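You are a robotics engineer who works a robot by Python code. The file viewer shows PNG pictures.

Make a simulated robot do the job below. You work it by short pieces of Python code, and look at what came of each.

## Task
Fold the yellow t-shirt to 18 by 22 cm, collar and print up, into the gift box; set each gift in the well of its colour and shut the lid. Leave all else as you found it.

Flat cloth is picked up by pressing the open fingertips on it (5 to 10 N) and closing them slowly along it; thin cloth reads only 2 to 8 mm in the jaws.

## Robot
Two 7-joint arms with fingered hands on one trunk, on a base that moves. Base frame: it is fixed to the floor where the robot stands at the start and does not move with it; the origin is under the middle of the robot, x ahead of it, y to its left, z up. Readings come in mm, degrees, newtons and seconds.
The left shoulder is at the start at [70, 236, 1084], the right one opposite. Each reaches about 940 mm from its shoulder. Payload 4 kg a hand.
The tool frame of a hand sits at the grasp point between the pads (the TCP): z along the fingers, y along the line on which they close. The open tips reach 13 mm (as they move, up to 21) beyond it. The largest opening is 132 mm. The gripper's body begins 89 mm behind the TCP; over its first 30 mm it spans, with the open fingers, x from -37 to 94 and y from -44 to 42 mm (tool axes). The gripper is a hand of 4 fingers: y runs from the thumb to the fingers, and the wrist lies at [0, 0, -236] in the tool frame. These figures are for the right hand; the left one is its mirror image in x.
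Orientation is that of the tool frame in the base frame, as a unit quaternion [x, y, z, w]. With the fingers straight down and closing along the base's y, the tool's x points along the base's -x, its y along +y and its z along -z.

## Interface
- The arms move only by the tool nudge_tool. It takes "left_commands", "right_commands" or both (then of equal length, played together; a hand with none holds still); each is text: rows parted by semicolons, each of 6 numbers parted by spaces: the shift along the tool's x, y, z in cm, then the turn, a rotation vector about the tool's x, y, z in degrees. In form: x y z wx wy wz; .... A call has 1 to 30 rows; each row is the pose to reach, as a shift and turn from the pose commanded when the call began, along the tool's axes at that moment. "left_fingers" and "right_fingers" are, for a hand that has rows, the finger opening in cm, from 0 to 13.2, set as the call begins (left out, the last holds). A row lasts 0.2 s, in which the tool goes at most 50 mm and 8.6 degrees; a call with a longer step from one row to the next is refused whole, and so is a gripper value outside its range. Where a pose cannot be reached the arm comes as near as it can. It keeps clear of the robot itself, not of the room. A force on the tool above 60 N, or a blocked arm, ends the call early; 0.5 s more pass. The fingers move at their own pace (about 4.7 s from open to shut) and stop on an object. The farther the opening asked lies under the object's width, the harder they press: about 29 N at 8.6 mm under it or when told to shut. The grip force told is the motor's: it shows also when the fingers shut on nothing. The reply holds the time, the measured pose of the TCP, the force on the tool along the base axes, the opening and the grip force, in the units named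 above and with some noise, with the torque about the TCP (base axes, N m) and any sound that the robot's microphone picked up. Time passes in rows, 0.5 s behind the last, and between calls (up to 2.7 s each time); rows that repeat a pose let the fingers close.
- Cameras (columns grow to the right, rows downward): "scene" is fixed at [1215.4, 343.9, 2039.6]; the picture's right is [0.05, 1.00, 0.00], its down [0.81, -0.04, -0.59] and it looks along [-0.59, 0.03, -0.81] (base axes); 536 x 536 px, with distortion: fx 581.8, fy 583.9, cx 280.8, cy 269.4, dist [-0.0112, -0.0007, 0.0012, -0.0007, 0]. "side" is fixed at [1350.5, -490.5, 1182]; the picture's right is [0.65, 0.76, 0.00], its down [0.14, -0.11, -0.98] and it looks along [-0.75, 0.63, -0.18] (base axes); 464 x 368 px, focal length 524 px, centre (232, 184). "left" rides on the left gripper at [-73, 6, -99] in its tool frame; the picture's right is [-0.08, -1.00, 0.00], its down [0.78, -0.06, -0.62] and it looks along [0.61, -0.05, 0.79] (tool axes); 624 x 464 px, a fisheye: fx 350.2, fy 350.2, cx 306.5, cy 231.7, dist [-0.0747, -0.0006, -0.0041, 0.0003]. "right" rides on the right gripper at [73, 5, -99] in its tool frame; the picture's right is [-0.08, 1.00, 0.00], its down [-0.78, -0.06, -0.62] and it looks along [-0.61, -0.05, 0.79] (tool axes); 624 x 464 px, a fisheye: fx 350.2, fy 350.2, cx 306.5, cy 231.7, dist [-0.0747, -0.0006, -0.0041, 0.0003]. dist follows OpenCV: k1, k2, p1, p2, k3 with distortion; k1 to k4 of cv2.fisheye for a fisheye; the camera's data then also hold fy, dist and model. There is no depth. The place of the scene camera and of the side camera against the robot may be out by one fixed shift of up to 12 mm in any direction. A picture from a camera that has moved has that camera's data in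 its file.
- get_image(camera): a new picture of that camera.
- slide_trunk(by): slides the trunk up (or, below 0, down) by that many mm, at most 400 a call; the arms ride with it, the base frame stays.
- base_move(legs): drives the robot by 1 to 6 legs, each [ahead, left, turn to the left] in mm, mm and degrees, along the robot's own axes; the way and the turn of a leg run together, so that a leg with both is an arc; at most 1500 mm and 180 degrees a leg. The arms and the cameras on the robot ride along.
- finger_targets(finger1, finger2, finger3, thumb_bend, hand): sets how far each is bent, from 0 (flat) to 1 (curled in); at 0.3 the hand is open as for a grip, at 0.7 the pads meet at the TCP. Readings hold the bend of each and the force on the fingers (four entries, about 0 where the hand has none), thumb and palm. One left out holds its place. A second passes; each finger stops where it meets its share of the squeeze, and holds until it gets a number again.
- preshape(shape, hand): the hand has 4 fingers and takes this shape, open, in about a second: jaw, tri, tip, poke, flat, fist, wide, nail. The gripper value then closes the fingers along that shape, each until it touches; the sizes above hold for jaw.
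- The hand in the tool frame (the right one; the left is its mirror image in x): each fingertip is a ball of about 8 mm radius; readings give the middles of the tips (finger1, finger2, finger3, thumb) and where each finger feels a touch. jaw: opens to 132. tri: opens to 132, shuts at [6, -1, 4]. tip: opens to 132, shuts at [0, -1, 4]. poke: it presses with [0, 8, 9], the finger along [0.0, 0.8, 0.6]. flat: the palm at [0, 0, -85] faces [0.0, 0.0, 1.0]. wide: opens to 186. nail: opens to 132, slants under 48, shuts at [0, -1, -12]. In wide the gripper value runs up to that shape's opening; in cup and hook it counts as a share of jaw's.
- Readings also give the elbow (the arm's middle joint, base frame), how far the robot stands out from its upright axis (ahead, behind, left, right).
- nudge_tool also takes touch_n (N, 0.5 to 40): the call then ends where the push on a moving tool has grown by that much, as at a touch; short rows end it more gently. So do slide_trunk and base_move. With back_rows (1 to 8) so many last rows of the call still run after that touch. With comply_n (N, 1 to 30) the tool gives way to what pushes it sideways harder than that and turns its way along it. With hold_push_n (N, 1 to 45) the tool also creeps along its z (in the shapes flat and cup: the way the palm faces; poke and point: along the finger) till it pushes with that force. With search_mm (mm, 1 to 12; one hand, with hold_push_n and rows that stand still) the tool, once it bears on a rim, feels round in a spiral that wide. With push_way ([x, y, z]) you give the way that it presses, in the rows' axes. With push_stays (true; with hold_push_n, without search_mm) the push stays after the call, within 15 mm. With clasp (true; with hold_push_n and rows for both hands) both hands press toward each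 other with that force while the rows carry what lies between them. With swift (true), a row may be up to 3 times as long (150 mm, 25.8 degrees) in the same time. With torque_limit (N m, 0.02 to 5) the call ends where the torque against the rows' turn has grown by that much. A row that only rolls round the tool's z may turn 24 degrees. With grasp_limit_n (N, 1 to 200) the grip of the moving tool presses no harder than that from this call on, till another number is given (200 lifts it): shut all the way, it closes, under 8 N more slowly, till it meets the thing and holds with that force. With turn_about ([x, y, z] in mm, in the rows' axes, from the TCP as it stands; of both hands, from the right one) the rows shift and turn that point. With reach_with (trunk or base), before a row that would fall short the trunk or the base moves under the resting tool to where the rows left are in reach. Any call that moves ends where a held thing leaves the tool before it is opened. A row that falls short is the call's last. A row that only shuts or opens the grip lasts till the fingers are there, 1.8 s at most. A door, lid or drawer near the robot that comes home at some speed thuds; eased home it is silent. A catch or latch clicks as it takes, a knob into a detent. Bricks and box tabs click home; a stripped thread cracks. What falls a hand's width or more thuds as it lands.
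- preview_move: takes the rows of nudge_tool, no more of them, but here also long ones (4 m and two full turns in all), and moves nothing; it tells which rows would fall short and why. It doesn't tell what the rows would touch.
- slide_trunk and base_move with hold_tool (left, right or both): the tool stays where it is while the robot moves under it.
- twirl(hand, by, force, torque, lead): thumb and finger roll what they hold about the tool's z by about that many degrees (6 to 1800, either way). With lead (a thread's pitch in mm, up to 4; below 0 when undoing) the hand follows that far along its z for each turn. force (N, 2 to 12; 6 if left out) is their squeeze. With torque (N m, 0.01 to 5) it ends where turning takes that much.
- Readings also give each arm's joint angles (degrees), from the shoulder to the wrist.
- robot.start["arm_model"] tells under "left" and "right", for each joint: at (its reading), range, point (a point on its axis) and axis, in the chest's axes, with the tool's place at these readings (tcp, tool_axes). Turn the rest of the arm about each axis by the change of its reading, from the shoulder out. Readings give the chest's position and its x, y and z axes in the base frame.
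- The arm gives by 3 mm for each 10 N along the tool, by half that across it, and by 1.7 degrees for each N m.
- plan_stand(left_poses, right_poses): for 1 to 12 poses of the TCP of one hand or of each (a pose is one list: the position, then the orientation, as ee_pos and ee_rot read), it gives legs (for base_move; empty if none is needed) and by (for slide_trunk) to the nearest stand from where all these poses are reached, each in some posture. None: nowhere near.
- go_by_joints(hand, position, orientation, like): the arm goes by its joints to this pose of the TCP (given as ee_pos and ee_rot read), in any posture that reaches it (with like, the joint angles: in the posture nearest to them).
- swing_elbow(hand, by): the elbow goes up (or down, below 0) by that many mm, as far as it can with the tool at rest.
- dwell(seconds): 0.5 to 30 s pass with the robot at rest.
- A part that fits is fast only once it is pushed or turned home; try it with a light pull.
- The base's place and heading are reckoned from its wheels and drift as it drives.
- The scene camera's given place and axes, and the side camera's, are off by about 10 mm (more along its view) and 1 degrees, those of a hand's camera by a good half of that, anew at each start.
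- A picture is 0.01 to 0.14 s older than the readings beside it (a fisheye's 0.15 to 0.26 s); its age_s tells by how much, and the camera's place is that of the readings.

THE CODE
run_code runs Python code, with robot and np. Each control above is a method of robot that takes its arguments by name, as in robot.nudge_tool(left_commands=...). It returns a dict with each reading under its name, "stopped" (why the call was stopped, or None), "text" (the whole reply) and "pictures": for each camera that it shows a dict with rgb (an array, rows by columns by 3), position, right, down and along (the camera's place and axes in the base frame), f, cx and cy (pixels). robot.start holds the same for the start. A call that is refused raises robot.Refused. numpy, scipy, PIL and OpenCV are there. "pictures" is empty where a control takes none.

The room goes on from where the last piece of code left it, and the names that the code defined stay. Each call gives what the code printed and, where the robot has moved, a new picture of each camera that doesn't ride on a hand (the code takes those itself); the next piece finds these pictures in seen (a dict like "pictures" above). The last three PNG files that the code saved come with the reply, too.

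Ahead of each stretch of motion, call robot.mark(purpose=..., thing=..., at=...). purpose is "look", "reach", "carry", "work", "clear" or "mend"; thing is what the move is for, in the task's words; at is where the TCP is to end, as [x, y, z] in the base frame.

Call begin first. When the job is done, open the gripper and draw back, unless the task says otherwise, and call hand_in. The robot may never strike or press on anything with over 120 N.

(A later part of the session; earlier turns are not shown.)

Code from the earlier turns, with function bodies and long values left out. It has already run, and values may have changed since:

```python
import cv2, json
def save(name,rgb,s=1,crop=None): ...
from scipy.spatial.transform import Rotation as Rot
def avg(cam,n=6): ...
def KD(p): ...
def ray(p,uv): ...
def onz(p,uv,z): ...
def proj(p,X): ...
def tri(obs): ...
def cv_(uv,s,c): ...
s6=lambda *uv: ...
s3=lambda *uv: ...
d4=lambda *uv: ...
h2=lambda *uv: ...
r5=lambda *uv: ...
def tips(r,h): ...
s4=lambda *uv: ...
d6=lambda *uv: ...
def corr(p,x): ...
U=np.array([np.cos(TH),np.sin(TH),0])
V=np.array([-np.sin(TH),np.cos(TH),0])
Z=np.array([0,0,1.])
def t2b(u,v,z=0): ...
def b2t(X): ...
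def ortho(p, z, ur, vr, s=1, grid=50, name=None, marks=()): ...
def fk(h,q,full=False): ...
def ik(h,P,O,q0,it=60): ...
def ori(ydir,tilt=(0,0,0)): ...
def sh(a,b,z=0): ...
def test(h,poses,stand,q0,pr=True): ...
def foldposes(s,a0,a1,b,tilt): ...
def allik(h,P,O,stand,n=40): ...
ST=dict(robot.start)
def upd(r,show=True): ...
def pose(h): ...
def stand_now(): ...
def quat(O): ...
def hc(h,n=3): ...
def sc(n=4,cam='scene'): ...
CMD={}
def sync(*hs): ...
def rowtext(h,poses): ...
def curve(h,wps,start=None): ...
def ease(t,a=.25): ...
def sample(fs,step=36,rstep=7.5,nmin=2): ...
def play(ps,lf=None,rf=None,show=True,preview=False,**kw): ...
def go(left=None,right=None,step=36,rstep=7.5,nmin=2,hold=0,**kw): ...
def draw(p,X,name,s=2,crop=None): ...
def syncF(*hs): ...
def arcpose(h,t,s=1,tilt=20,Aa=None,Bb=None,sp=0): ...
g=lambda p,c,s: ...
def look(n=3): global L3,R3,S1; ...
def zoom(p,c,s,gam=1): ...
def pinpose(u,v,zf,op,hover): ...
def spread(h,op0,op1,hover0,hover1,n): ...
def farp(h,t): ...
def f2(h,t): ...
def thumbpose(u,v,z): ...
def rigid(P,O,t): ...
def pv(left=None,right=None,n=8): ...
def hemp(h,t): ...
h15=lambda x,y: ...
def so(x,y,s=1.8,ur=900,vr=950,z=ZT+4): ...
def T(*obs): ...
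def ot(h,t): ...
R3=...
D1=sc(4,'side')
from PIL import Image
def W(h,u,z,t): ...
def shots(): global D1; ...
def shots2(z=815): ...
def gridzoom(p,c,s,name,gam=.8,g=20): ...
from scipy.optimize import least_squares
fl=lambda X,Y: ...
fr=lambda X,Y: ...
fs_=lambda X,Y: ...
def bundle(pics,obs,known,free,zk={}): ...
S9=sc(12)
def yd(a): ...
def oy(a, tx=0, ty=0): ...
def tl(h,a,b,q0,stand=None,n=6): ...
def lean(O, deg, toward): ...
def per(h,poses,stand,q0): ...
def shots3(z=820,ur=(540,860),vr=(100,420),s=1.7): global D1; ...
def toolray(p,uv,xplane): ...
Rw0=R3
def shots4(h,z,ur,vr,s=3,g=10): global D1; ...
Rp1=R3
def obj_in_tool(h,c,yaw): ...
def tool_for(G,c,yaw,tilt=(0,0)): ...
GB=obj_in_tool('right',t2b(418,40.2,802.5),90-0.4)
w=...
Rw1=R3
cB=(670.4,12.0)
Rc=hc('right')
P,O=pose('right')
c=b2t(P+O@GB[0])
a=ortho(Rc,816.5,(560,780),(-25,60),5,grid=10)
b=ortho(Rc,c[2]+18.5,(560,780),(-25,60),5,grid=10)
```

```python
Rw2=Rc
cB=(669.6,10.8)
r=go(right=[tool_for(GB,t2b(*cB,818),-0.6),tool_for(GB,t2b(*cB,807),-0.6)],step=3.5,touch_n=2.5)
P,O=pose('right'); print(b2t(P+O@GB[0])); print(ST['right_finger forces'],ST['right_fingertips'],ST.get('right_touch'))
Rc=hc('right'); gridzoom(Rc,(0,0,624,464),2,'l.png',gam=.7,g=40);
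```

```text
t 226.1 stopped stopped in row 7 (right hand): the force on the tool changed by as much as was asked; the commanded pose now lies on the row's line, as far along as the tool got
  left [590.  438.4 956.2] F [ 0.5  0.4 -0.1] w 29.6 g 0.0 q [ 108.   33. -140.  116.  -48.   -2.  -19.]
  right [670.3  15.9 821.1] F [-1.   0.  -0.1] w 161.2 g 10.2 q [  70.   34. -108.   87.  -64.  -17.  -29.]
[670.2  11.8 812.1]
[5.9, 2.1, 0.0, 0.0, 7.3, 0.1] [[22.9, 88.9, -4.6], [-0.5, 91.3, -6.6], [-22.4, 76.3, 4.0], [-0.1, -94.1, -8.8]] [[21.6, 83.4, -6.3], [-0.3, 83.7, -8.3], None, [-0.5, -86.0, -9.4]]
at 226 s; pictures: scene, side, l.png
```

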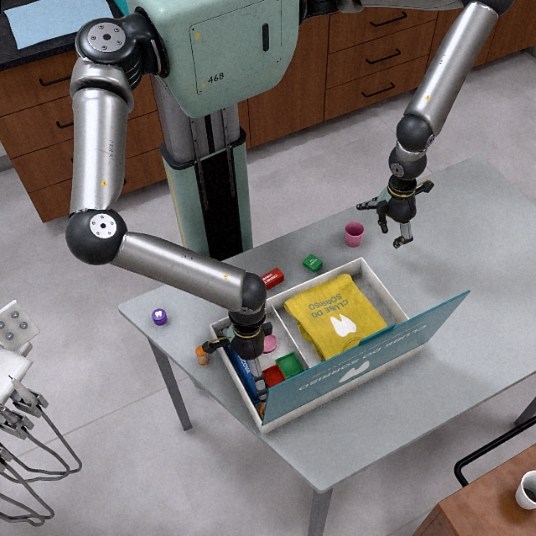

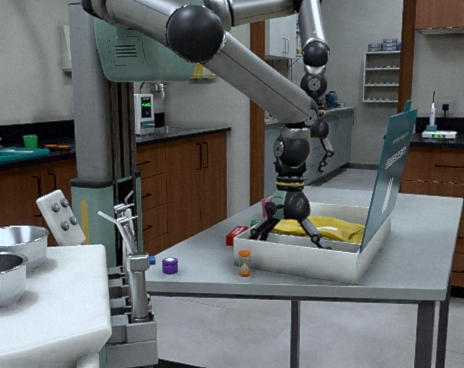

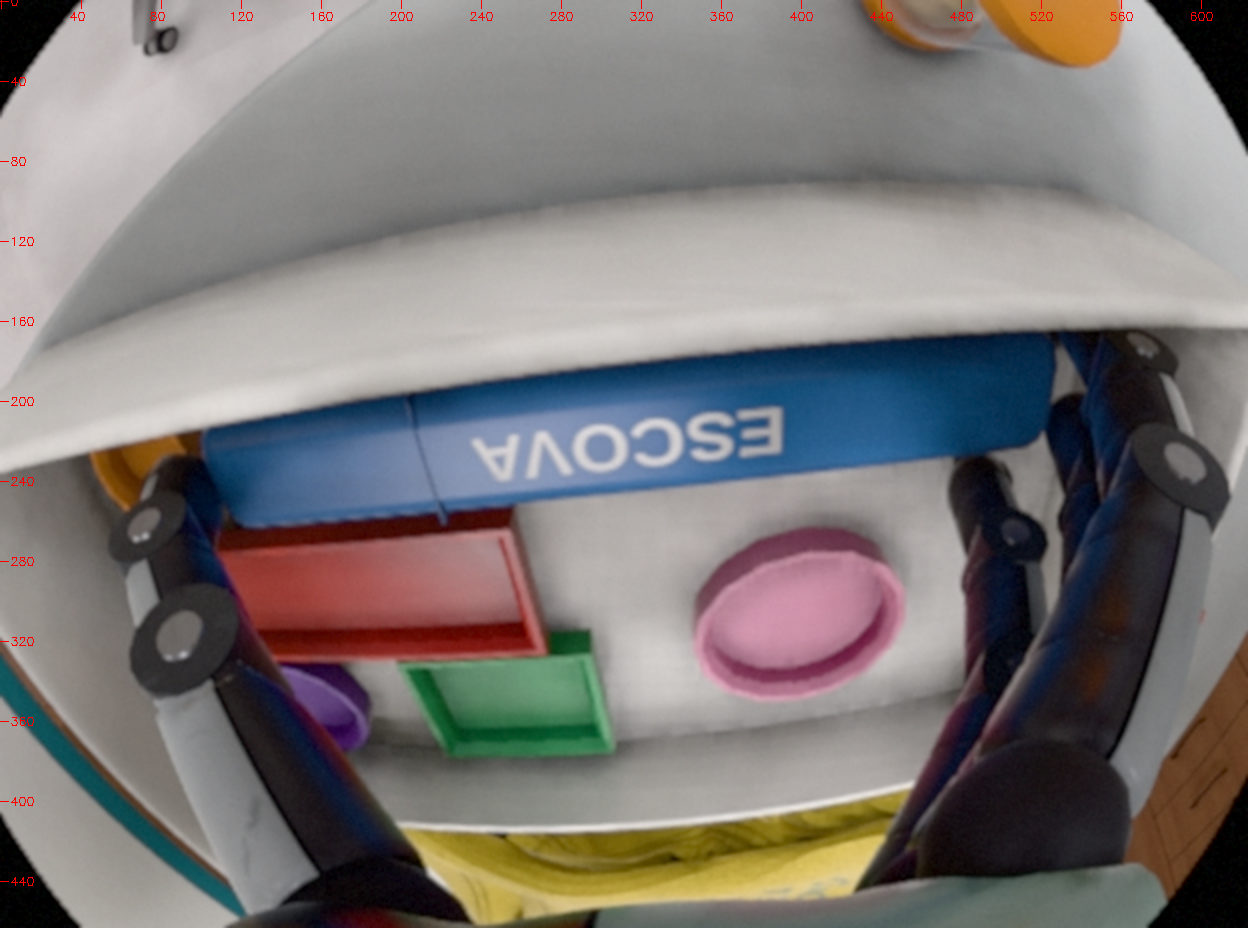

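```python
sync('right'); P,O=CMD['right']
robot.mark(purpose='clear',thing='blue toothbrush case',at=list(t2b(668,25,905)))
r=play({'right':[(P,O)]*3},rf=168)
print(ST['right_finger forces'],ST['right_fingertips'])
r=go(right=[(P+25*Z+1.5*U+1*V,O),(P+60*Z+1.5*U+3*V,O),(t2b(668,25,905),O)],step=24)
shots4('right',822,(545,835),(-50,150),3)
```

```text
t 227.6 stopped None
  left [589.9 438.5 956.3] F [ 0.5  0.5 -0.2] w 29.6 g 0.0 q [ 108.   33. -140.  116.  -48.   -2.  -19.]
  right [670.7  15.5 821.2] F [-0.  -0.3 -0.2] w 169.6 g 0.0 q [  70.   34. -108.   87.  -64.  -17.  -29.]
[0.1, 0.1, 0.1, 0.1, 0.1, 0.0] [[22.9, 92.0, -7.6], [-0.7, 92.1, -6.3], [-22.7, 90.8, -4.7], [-0.1, -94.1, -8.8]]
t 229.1 stopped None
  left [589.9 438.6 956.2] F [0.5 0.6 0. ] w 29.6 g 0.2 q [ 108.   33. -140.  116.  -48.   -3.  -19.]
  right [668.   25.4 905.2] F [ 0.1  0.2 -0.2] w 170.0 g 0.0 q [  79.   37. -106.   98.  -73.  -14.  -20.]
at 229 s; pictures: scene, side, o.png, d.png, l.png
```

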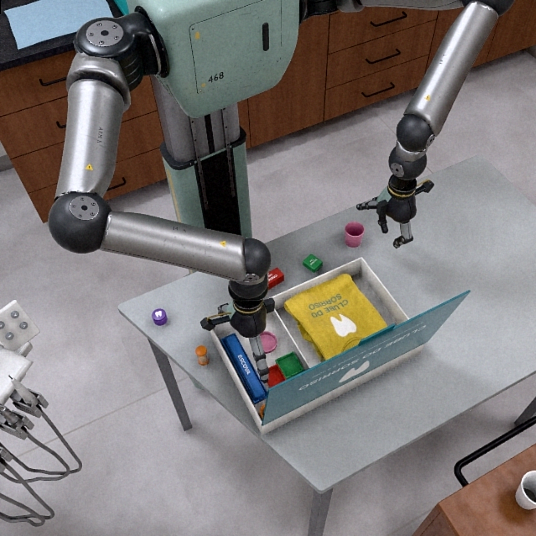

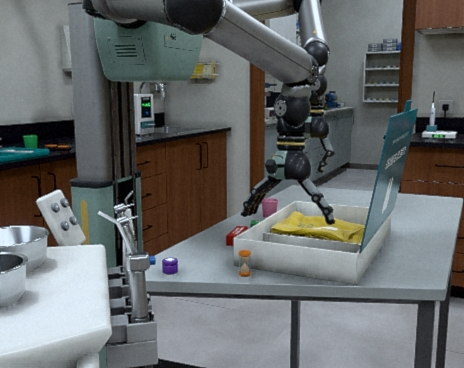

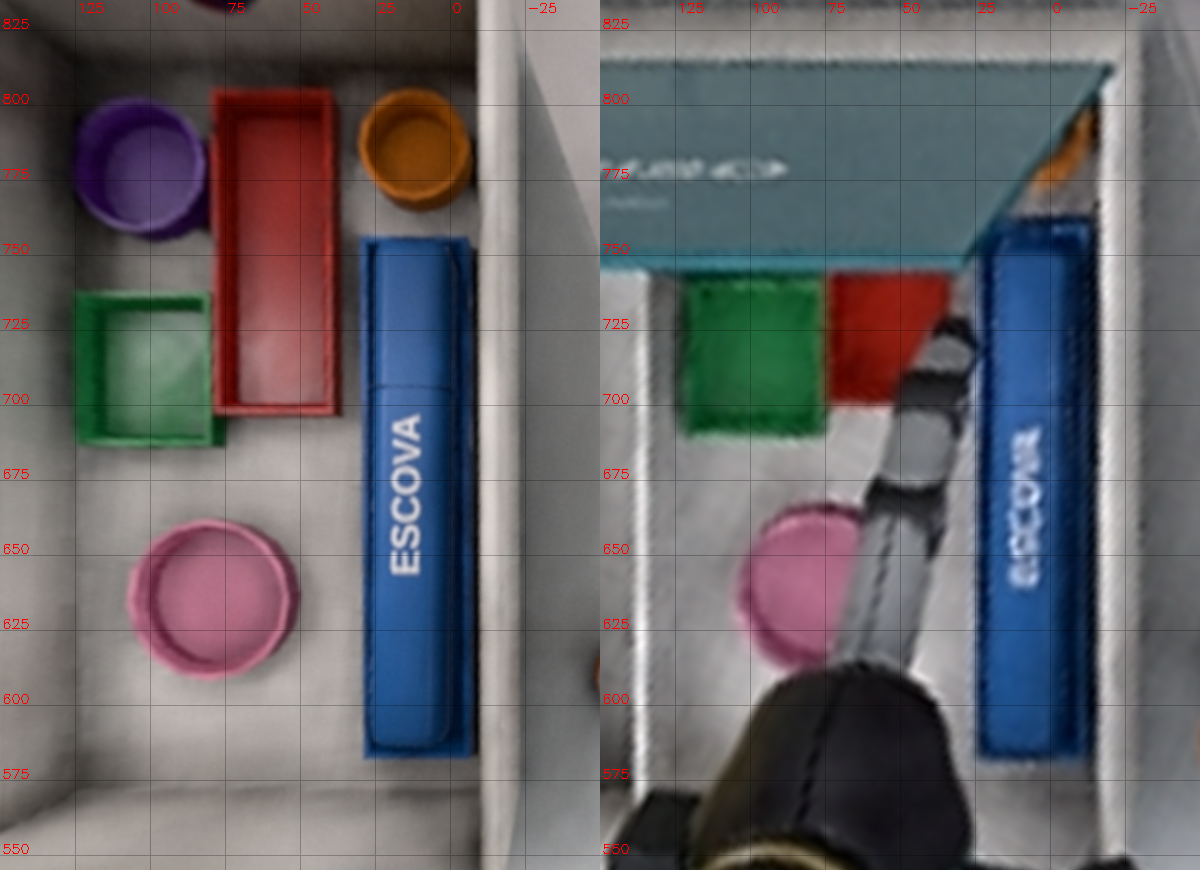

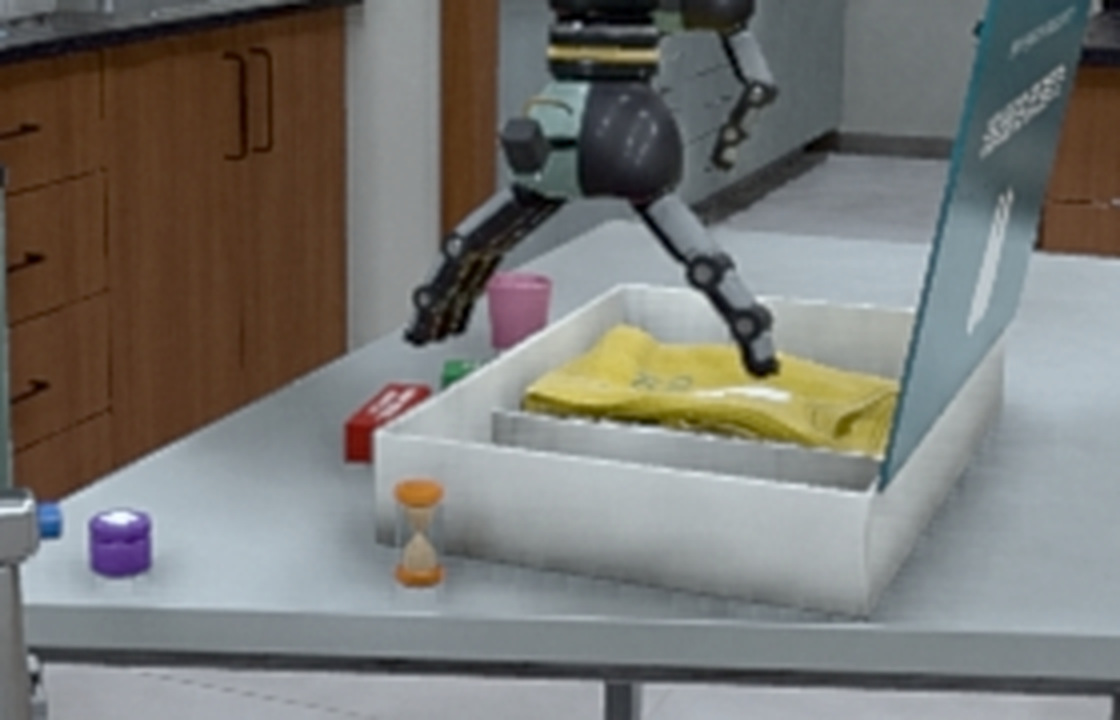

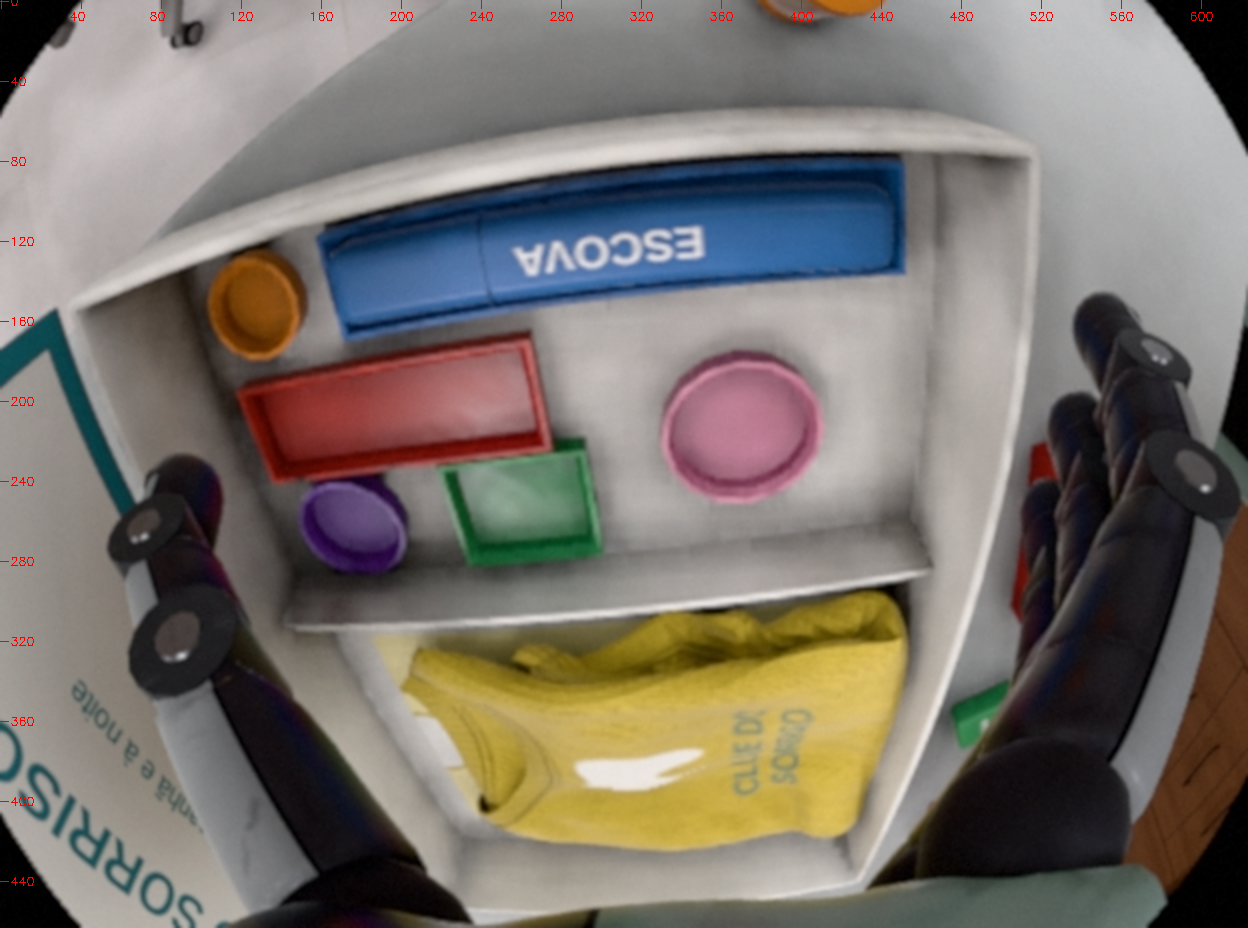

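```python
Rw3=R3
a=ortho(R3,818.5,(595,835),(-25,150),5,grid=10)
Image.fromarray(a).save('o.png')
f2=lambda X,Y:((X+.5)/2-.5,(Y+.5)/2-.5)
# green well corner (near, divider side) and red well near corner, seen from several poses
print(T((Rw3,f2(603,554)),(Rw1,f2(600,589)),(Rw2,f2(620,722)),(Rw0,h15(445,762))))
print(T((Rw3,f2(531,331)),(Rw0,h15(650,737))))
print(T((Rw3,f2(931,571)),(Rw0,h15(455,1030))), 'divider top')
print(T((Rw3,f2(1030,156)),(Rw2,f2(1230,296))), 'box rim inner corner')
print('purple tooth',T((Rp1,f2(1171,251)),(S9,(159.0,314.3))))
for nm,uv in[('far wall floor',(190,275)),('far wall floor2',(288,580))]: print(nm,b2t(onz(Rw3,f2(*uv),805.5)))
print('back rim',b2t(onz(Rw3,f2(78,312),864)))
b=[ortho(Rp1,z,(425,495),(-145,-75),6,grid=10) for z in(802.5,830)]+[ortho(S9,z,(425,495),(-145,-75),6,grid=10) for z in(830,)]
c=[ortho(Rw2,z,(575,645),(-100,-30),6,grid=10) for z in(802.5,853)]+[ortho(S9,z,(575,645),(-100,-30),6,grid=10) for z in(853,)]
Image.fromarray(np.vstack([np.hstack(b),np.hstack(c)])).save('g.png')
D9=sc(10,'side'); gridzoom(D9,(150,235,270,290),10,'d.png',g=10);
```

```text
(array([687.6, 132.8, 811.9]), [0.9, 2.0, 1.4, 1.3])
(array([698.7,  42.1, 808.4]), [0.2, 0.2])
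(array([565.2, 138.8, 836.9]), [0.4, 0.4]) divider top
(array([562.2, -18. , 862.6]), [0.7, 0.7]) box rim inner corner
purple tooth (array([ 453.5, -113.6,  825. ]), [0.0, 0.0])
far wall floor [821.2  -2.9 805.5]
far wall floor2 [835.1 142.4 805.5]
back rim [826.3 -15.5 864. ]
at 229 s; pictures: o.png, g.png, d.png
```

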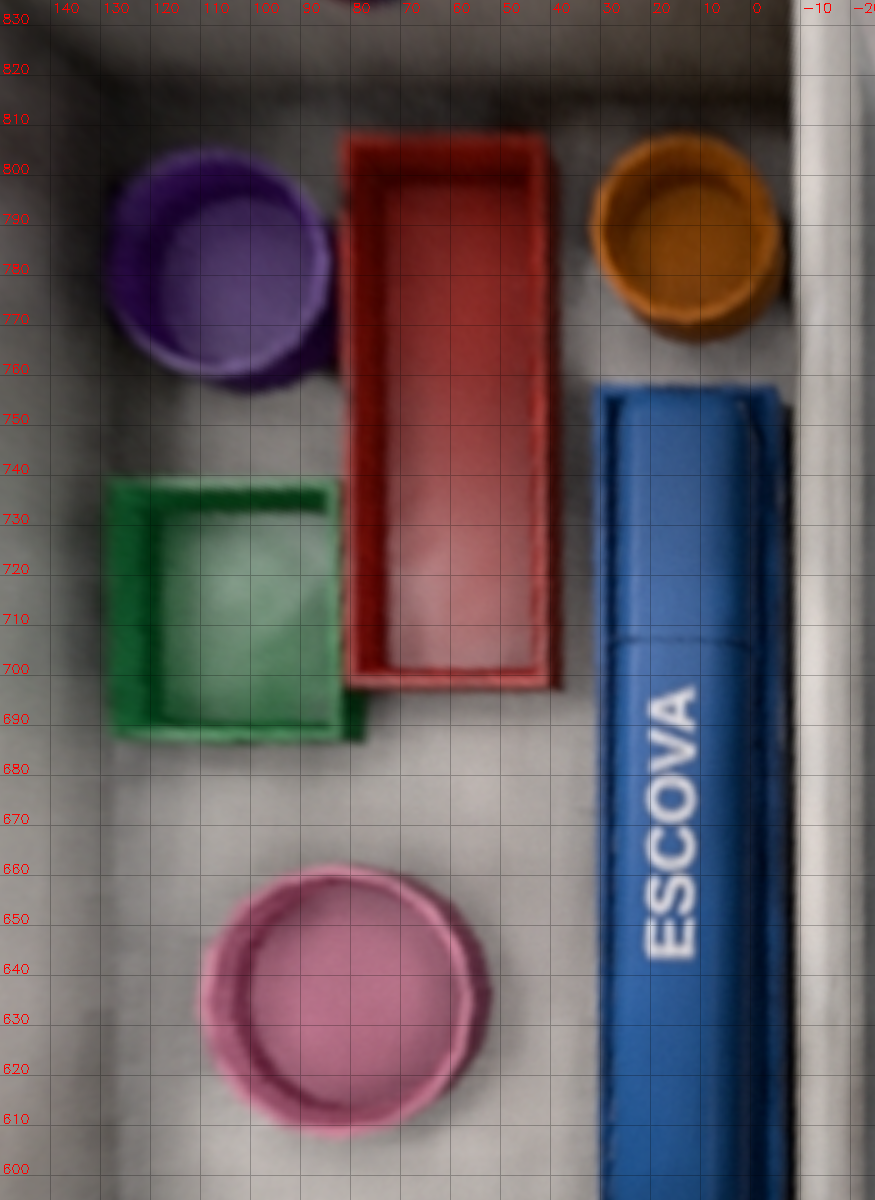

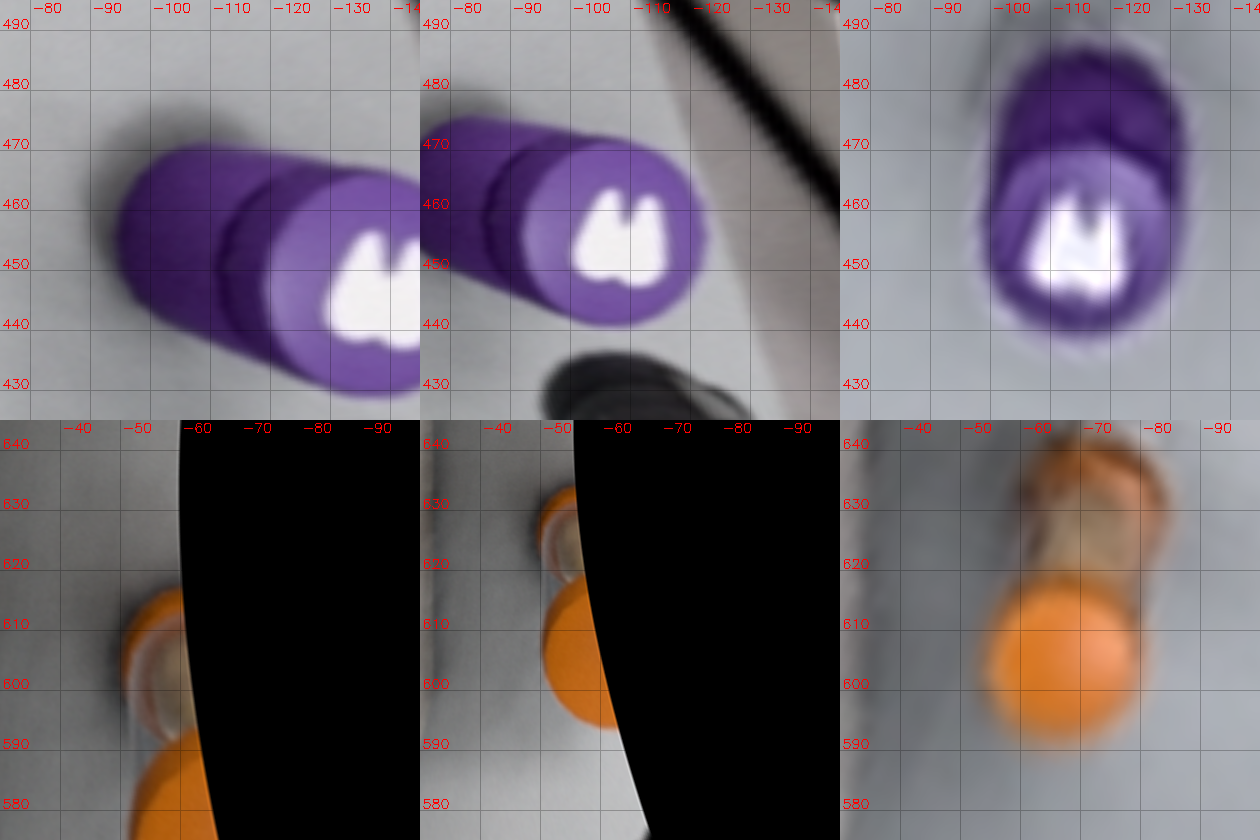

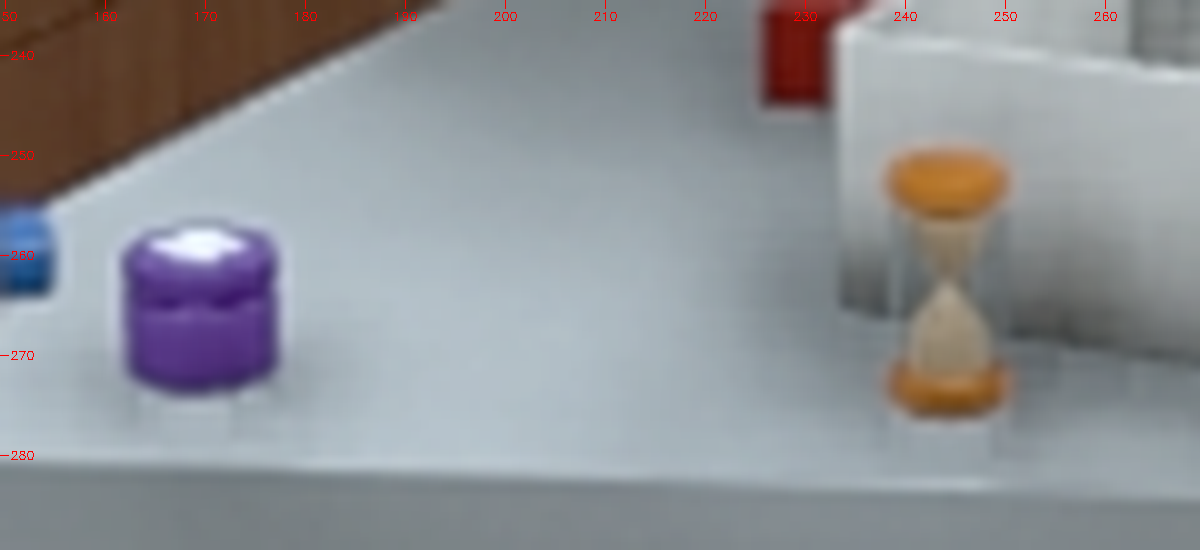

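```python
print('dental panel',T((S9,(18,330)),(D9,(62,217))))
WELL={'purple':(783.6,107.7),'red':(753.7,62),'orange':(790.3,13.5),'green':(713.5,106.3),'pink':(634.5,84.3)}
def pit(a,p): return lean(oy(a),p,a+90)   # right hand: wrist leans toward the camera side
OP=pit(150,22)
w=[(t2b(600,-10,925),pit(168,8)),(t2b(490,-95,900),pit(153,20)),(t2b(449,-121,862),OP)]
print(pv(right=w)); print(pv(right=w+[(t2b(454,-111,827),OP)]))
w2=w+[(t2b(454,-111,827),OP),(t2b(480,-100,900),OP),(t2b(650,20,920),pit(138,22)),(t2b(765,100,890),lean(pit(128,22),10,308)),(t2b(784,105,837),lean(pit(128,22),10,308))]
print(pv(right=w2,n=20))
```

```text
dental panel (array([ 446.6, -397.3,  981. ]), [7.5, 7.5])
every row is in reach
every row is in reach
every row is in reach
at 229 s; pictures: scene, side
```

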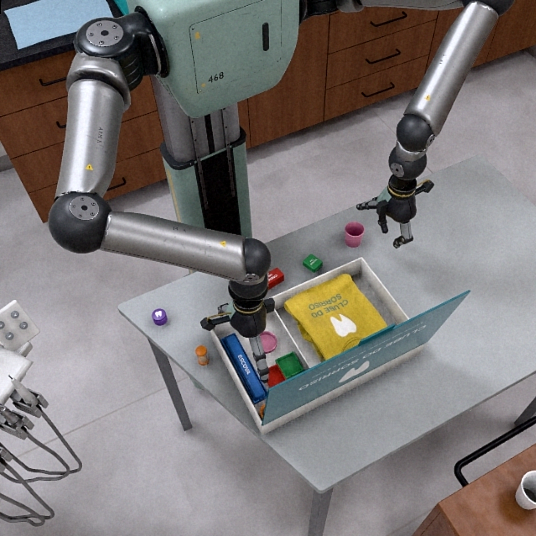

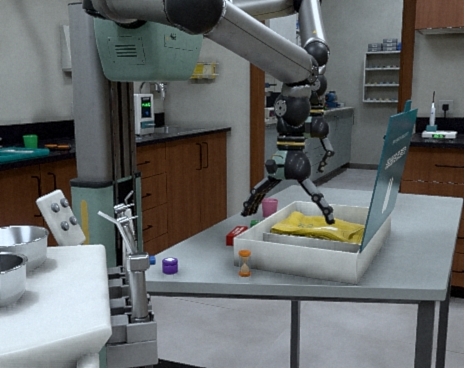

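```python
robot.mark(purpose='reach',thing='purple tooth box',at=list(w[-1][0]))
r=upd(robot.preshape(shape='tip',hand='right'),False)
r=go(right=w,step=30,rf=50)
print(ST['right_fingertips'],b2t(ST['right_elbow']))
shots4('right',828,(420,490),(-145,-75),8)
```

```text
t 233.3 stopped None
  left [590.  437.6 956.3] F [ 0.7  0.7 -0.1] w 29.6 g 0.1 q [ 108.   32. -140.  116.  -48.   -2.  -19.]
  right [ 448.2 -120.7  860.7] F [1.2 0.2 0.1] w 50.4 g 0.0 q [  51.   92. -116.  126.  -13.  -16.  -46.]
[[22.9, 103.4, -12.5], [0.2, 33.3, 5.2], [-22.9, 99.2, -9.8], [-0.3, -34.9, 3.0]] [ 293.6 -380.7 1369. ]
at 233 s; pictures: scene, side, o.png, d.png, l.png
```

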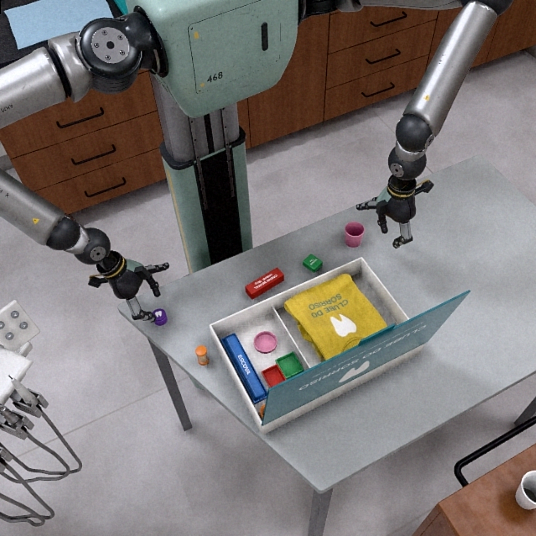

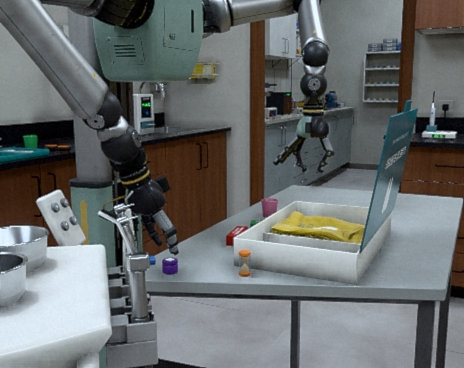

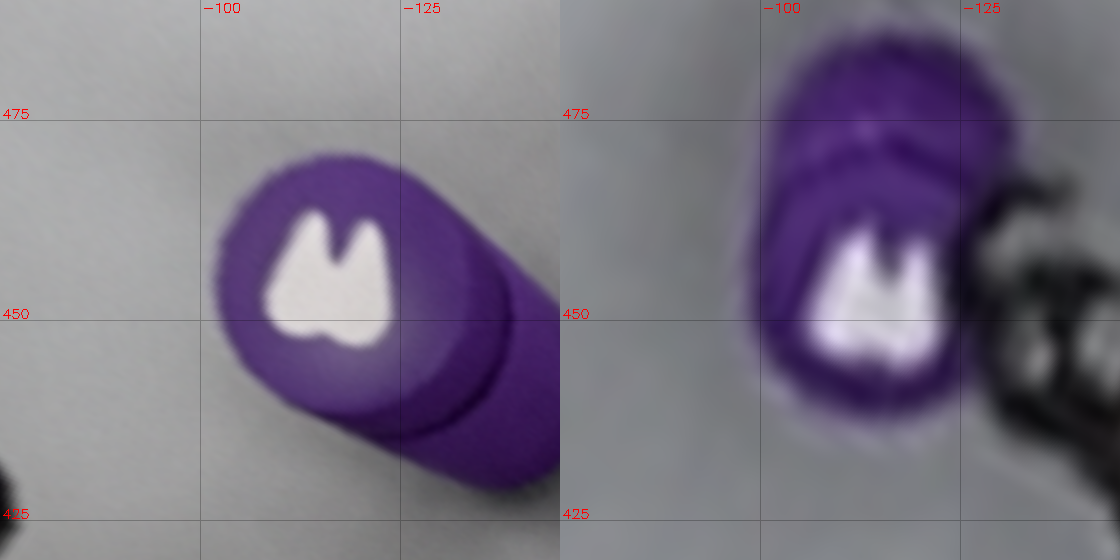

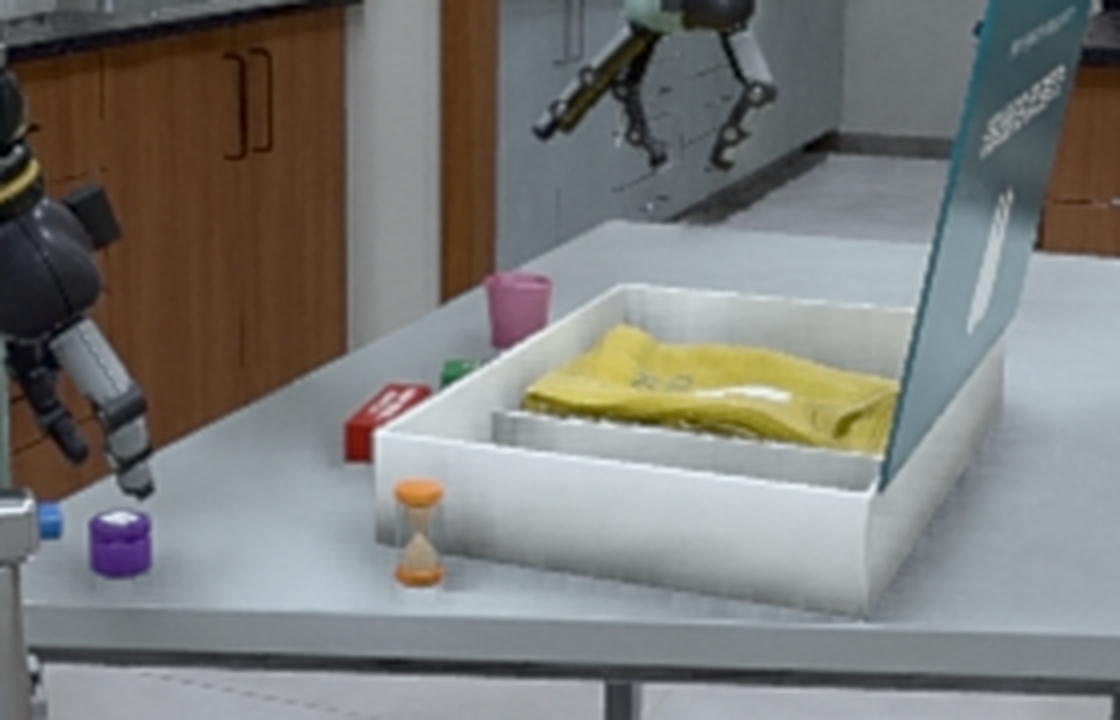

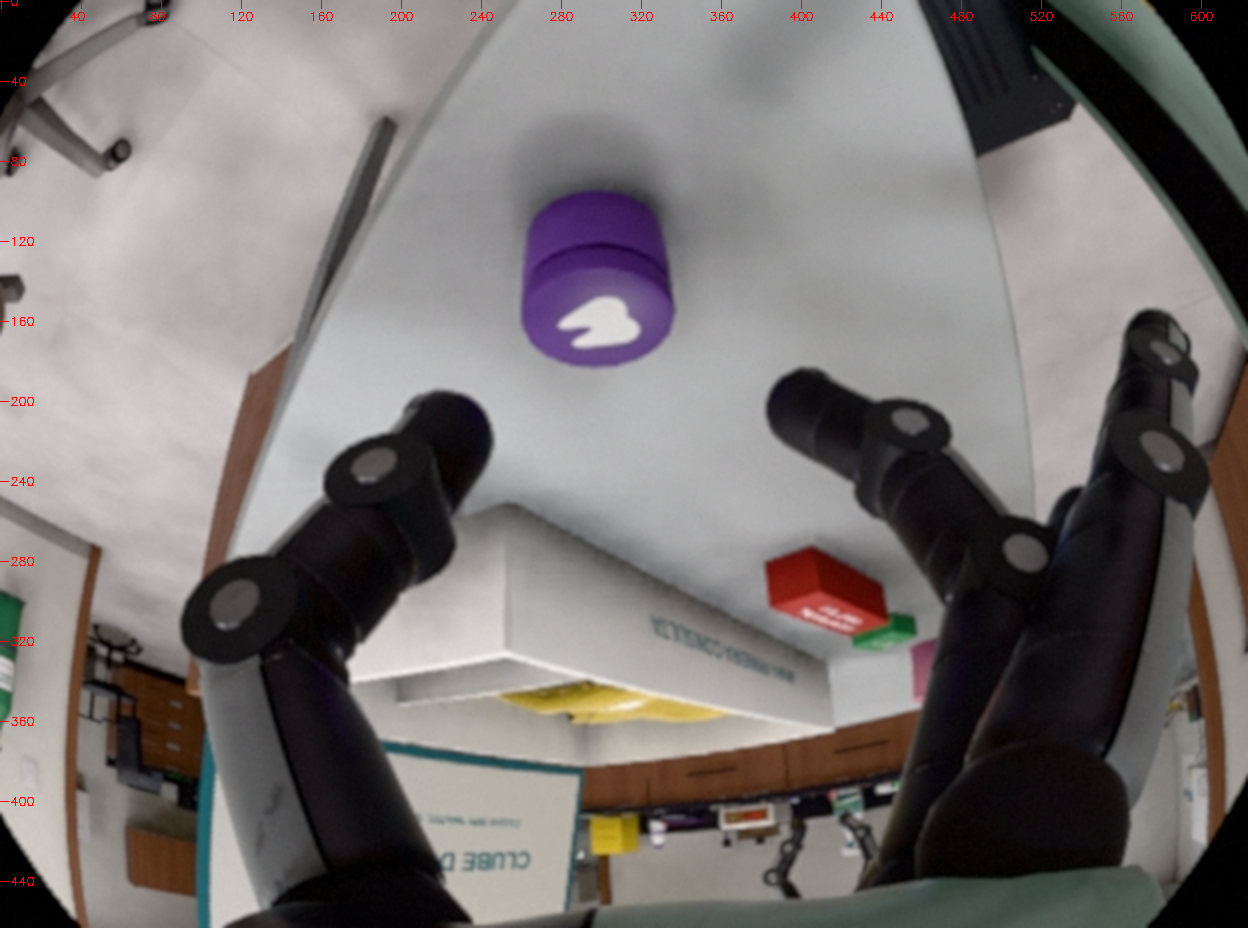

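```python
def mask_of(p,hue,dh=14,smin=70,vmin=20,near=None):
    hsv=cv2.cvtColor(p['rgb'],cv2.COLOR_RGB2HSV).astype(int); d=np.abs((hsv[...,0]-hue+90)%180-90)
    m=((d<dh)&(hsv[...,1]>smin)&(hsv[...,2]>vmin)).astype(np.uint8)
    n,lab,stt,cen=cv2.connectedComponentsWithStats(m)
    k=1+np.argmax(stt[1:,4]) if near is None else 1+np.argmin(np.linalg.norm(cen[1:]-near,axis=1)+1e4*(stt[1:,4]<40))
    return (lab==k).astype(np.uint8)
def hullpts(m): 
    c=max(cv2.findContours(m,cv2.RETR_EXTERNAL,cv2.CHAIN_APPROX_NONE)[0],key=len)[:,0].astype(float); return c
DIRS=np.c_[np.cos(np.linspace(0,2*np.pi,36,endpoint=False)),np.sin(np.linspace(0,2*np.pi,36,endpoint=False))]
def sup(q): return (q@DIRS.T).max(0)
def cylpts(u,v,z0,H,r0,r1=None):
    a=np.linspace(0,2*np.pi,60); r1=r1 or r0
    return np.array([t2b(u+r*np.cos(t),v+r*np.sin(t),z) for z,r in((z0,r0),(z0+H,r1)) for t in a])
def fitcyl(p,c,x0,z0=802.5):
    s=sup(c)+.2; f=least_squares(lambda x:sup(proj(p,cylpts(x[0],x[1],z0,*x[2:])))-s,x0,loss='soft_l1'); return f.x,np.abs(f.fun).mean()
for p in(R3,Rp1):
    c=hullpts(mask_of(p,135,smin=90))
    for z0 in(800.5,802.5,804.5): print(z0,fitcyl(p,c,[455,-115,26,16],z0))
print(b2t(R3['position']))
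```

```text
800.5 (array([ 455.3, -116.9,   25.9,   16.2]), np.float64(0.25370144684221846))
802.5 (array([ 454.3, -118.3,   25.5,   16. ]), np.float64(0.25370144824911317))
804.5 (array([ 453.3, -119.8,   25.1,   15.7]), np.float64(0.25370144731375494))
800.5 (array([ 454.9, -111.4,   25.2,   15.7]), np.float64(0.13034723028101045))
802.5 (array([ 455.4, -109.5,   24.9,   15.5]), np.float64(0.13034723007092136))
804.5 (array([ 456. , -107.7,   24.6,   15.3]), np.float64(0.1303472310313235))
[ 391.3 -209.4  927.4]
at 233 s; pictures: none, as the robot has not moved
```

```python
cP=np.array([454.4,-118.2])
Pg=t2b(*cP,821)-OP@np.array([0,-0.8,4.5])
robot.mark(purpose='reach',thing='purple tooth box',at=list(Pg))
r=go(right=[(Pg+18*Z,OP),(Pg,OP)],step=14,rf=44)
Rc=hc('right'); c=hullpts(mask_of(Rc,135,smin=90)); print(fitcyl(Rc,c,[455,-115,26,16])); print(np.round([b2t(t) for t in tips(ST,'right')],1))
gridzoom(Rc,(130,80,490,340),3,'l.png',gam=.8,g=40);
```

```text
t 234.5 stopped None
  left [590.  437.6 956.4] F [ 0.6  0.6 -0.1] w 29.6 g 0.1 q [ 108.   32. -140.  116.  -48.   -2.  -19.]
  right [ 452.8 -119.   823.5] F [1.1 0.6 0.2] w 44.8 g 0.1 q [  48.   86. -117.  120.   -7.  -15.  -46.]
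(array([ 453. , -119.6,   25.3,   15.6]), np.float64(0.3119976169360164))
[[ 352.5  -90.1  824.6]
 [ 427.7 -102.5  818.8]
 [ 373.2  -52.   843.6]
 [ 480.2 -133.4  821.4]]
at 234 s; pictures: scene, side, l.png
```

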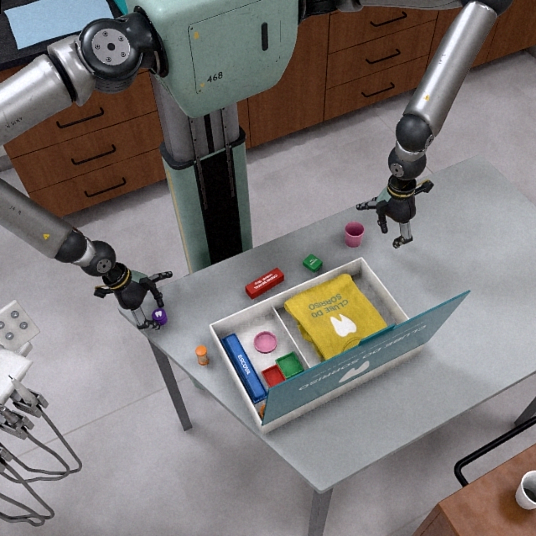

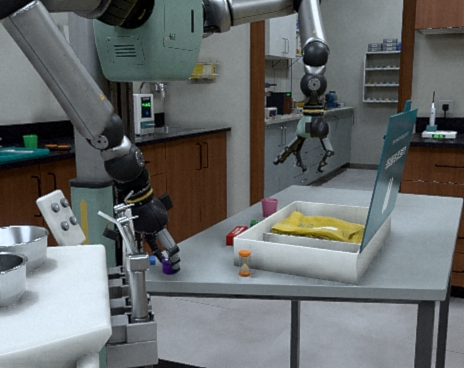

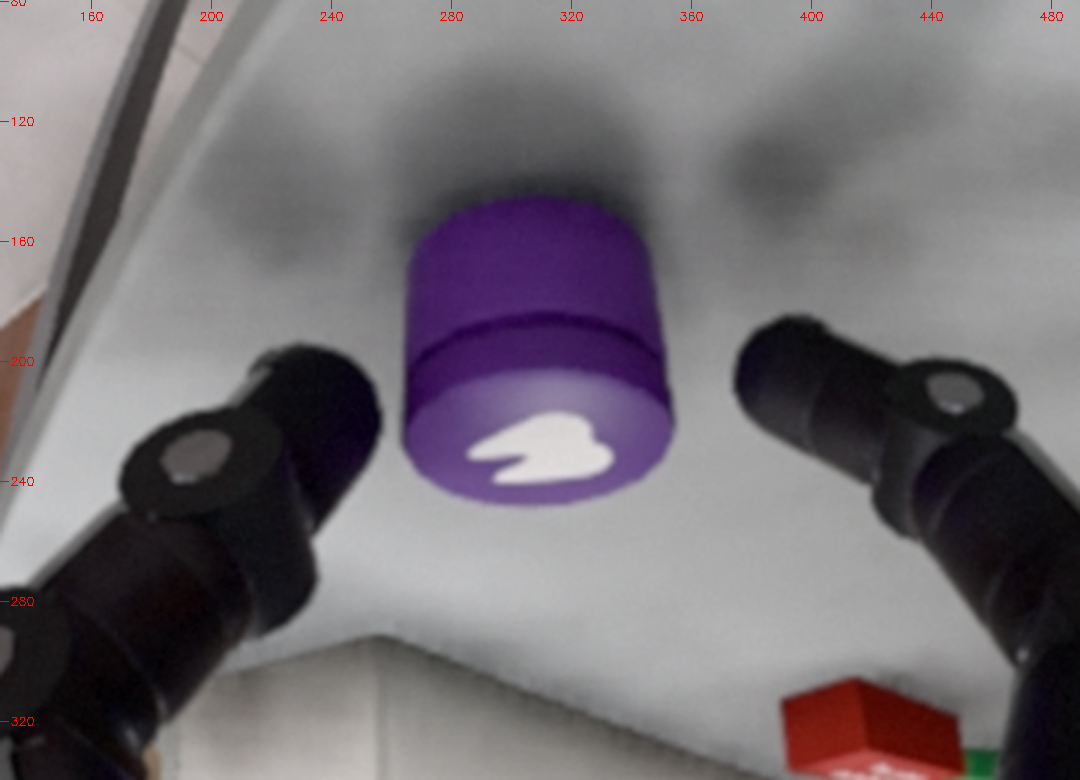

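```python
P,O=CMD['right']
r=play({'right':[(P,O)]*4},rf=15,grasp_limit_n=8)
print(ST['right_finger forces'],ST['right_fingertips'],ST.get('right_touch'))
Rc=hc('right'); c=hullpts(mask_of(Rc,135,smin=90)); print(fitcyl(Rc,c,[455,-115,26,16])); print(np.round([b2t(t) for t in tips(ST,'right')],1))
gridzoom(Rc,(130,80,490,340),3,'l.png',gam=.8,g=40);
```

```text
t 236.4 stopped None
  left [590.  437.6 956.4] F [0.4 0.7 0. ] w 29.6 g 0.0 q [ 108.   32. -140.  116.  -48.   -2.  -19.]
  right [ 452.8 -119.1  823.7] F [1.2 0.4 0.1] w 27.6 g 7.4 q [  48.   86. -117.  120.   -8.  -15.  -46.]
[0.0, 7.9, 0.0, 0.1, 7.8, 0.0] [[22.4, 82.0, 1.3], [-0.8, 22.2, 5.0], [-23.4, 81.2, 2.7], [0.1, -24.0, 4.3]] [None, [-1.2, 17.0, 5.9], None, [-1.6, -16.4, 5.8]]
(array([ 454.3, -114.8,   23.7,   18.1]), np.float64(1.7430852965039767))
[[ 371.7  -95.4  814. ]
 [ 434.9 -105.7  819.3]
 [ 394.   -58.6  829.9]
 [ 474.3 -129.9  819.7]]
at 236 s; pictures: scene, side, l.png
```

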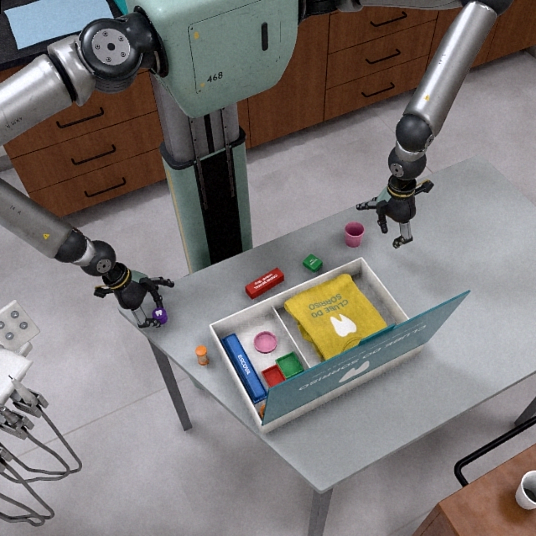

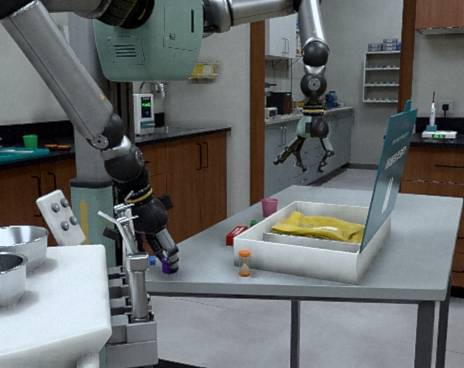

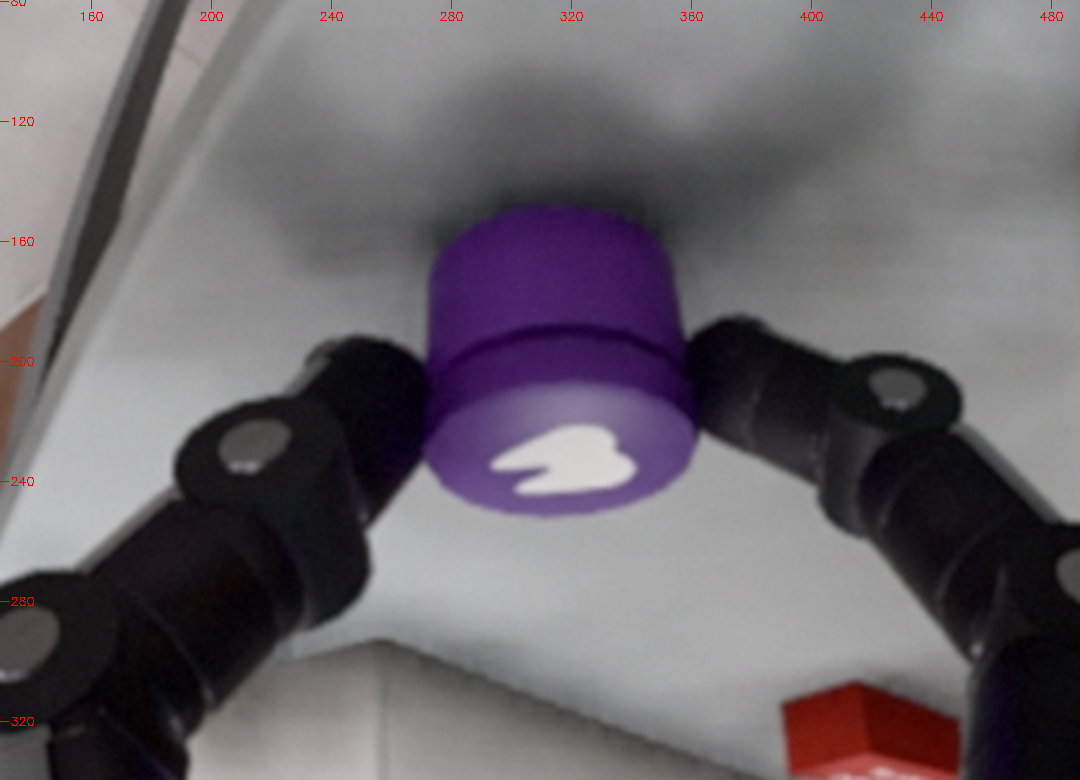

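```python
c=hullpts(mask_of(Rc,135,smin=110,vmin=48))
s=sup(c)+.5; f=least_squares(lambda x:sup(proj(Rc,cylpts(x[0],x[1],x[2],25.5,15.8)))-s,[455,-116,802],loss='soft_l1'); print(f.x,np.abs(f.fun).mean())
GP=obj_in_tool('right',t2b(*f.x),150); print(GP[0])
cW=np.array(WELL['purple'])+[0,-1.2]
w=[tool_for(GP,t2b(f.x[0],f.x[1],830),150),tool_for(GP,t2b(490,-85,890),146),tool_for(GP,t2b(640,25,905),132,(4,302)),tool_for(GP,t2b(750,92,885),123,(9,302)),tool_for(GP,t2b(cW[0]-4,cW[1]-2,850),122,(10,302))]
print(pv(right=w,n=12))
assert abs(f.x[2]-802)<5
robot.mark(purpose='carry',thing='purple tooth box',at=list(w[-1][0]))
r=go(right=w,step=32)
print(np.round([b2t(t) for t in tips(ST,'right')],1))
shots4('right',816.5,(730,835),(50,165),6)
Image.fromarray(zoom(D1,(240,100,430,290),5,.8)).save('d.png');gridzoom(R3,(0,0,624,464),2,'l.png',gam=.7,g=40);
```

```text
[ 452.3 -116.3  802.8] 0.5281628331764296
[ 5.7  1.9 20.2]
every row is in reach
t 240.9 stopped None
  left [589.9 438.6 956.2] F [0.6 0.5 0.2] w 29.6 g 0.0 q [ 108.   33. -140.  116.  -48.   -3.  -19.]
  right [781.1  98.1 870.4] F [1.5 0.3 0.1] w 27.6 g 8.0 q [ 68.  39. -98.  84. -41. -11.  13.]
[[722.5 155.7 871.3]
 [771.5 118.7 869.9]
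 [759.7 175.9 889.3]
 [794.5  79.3 862.4]]
at 241 s; pictures: scene, side, o.png, d.png, l.png
```

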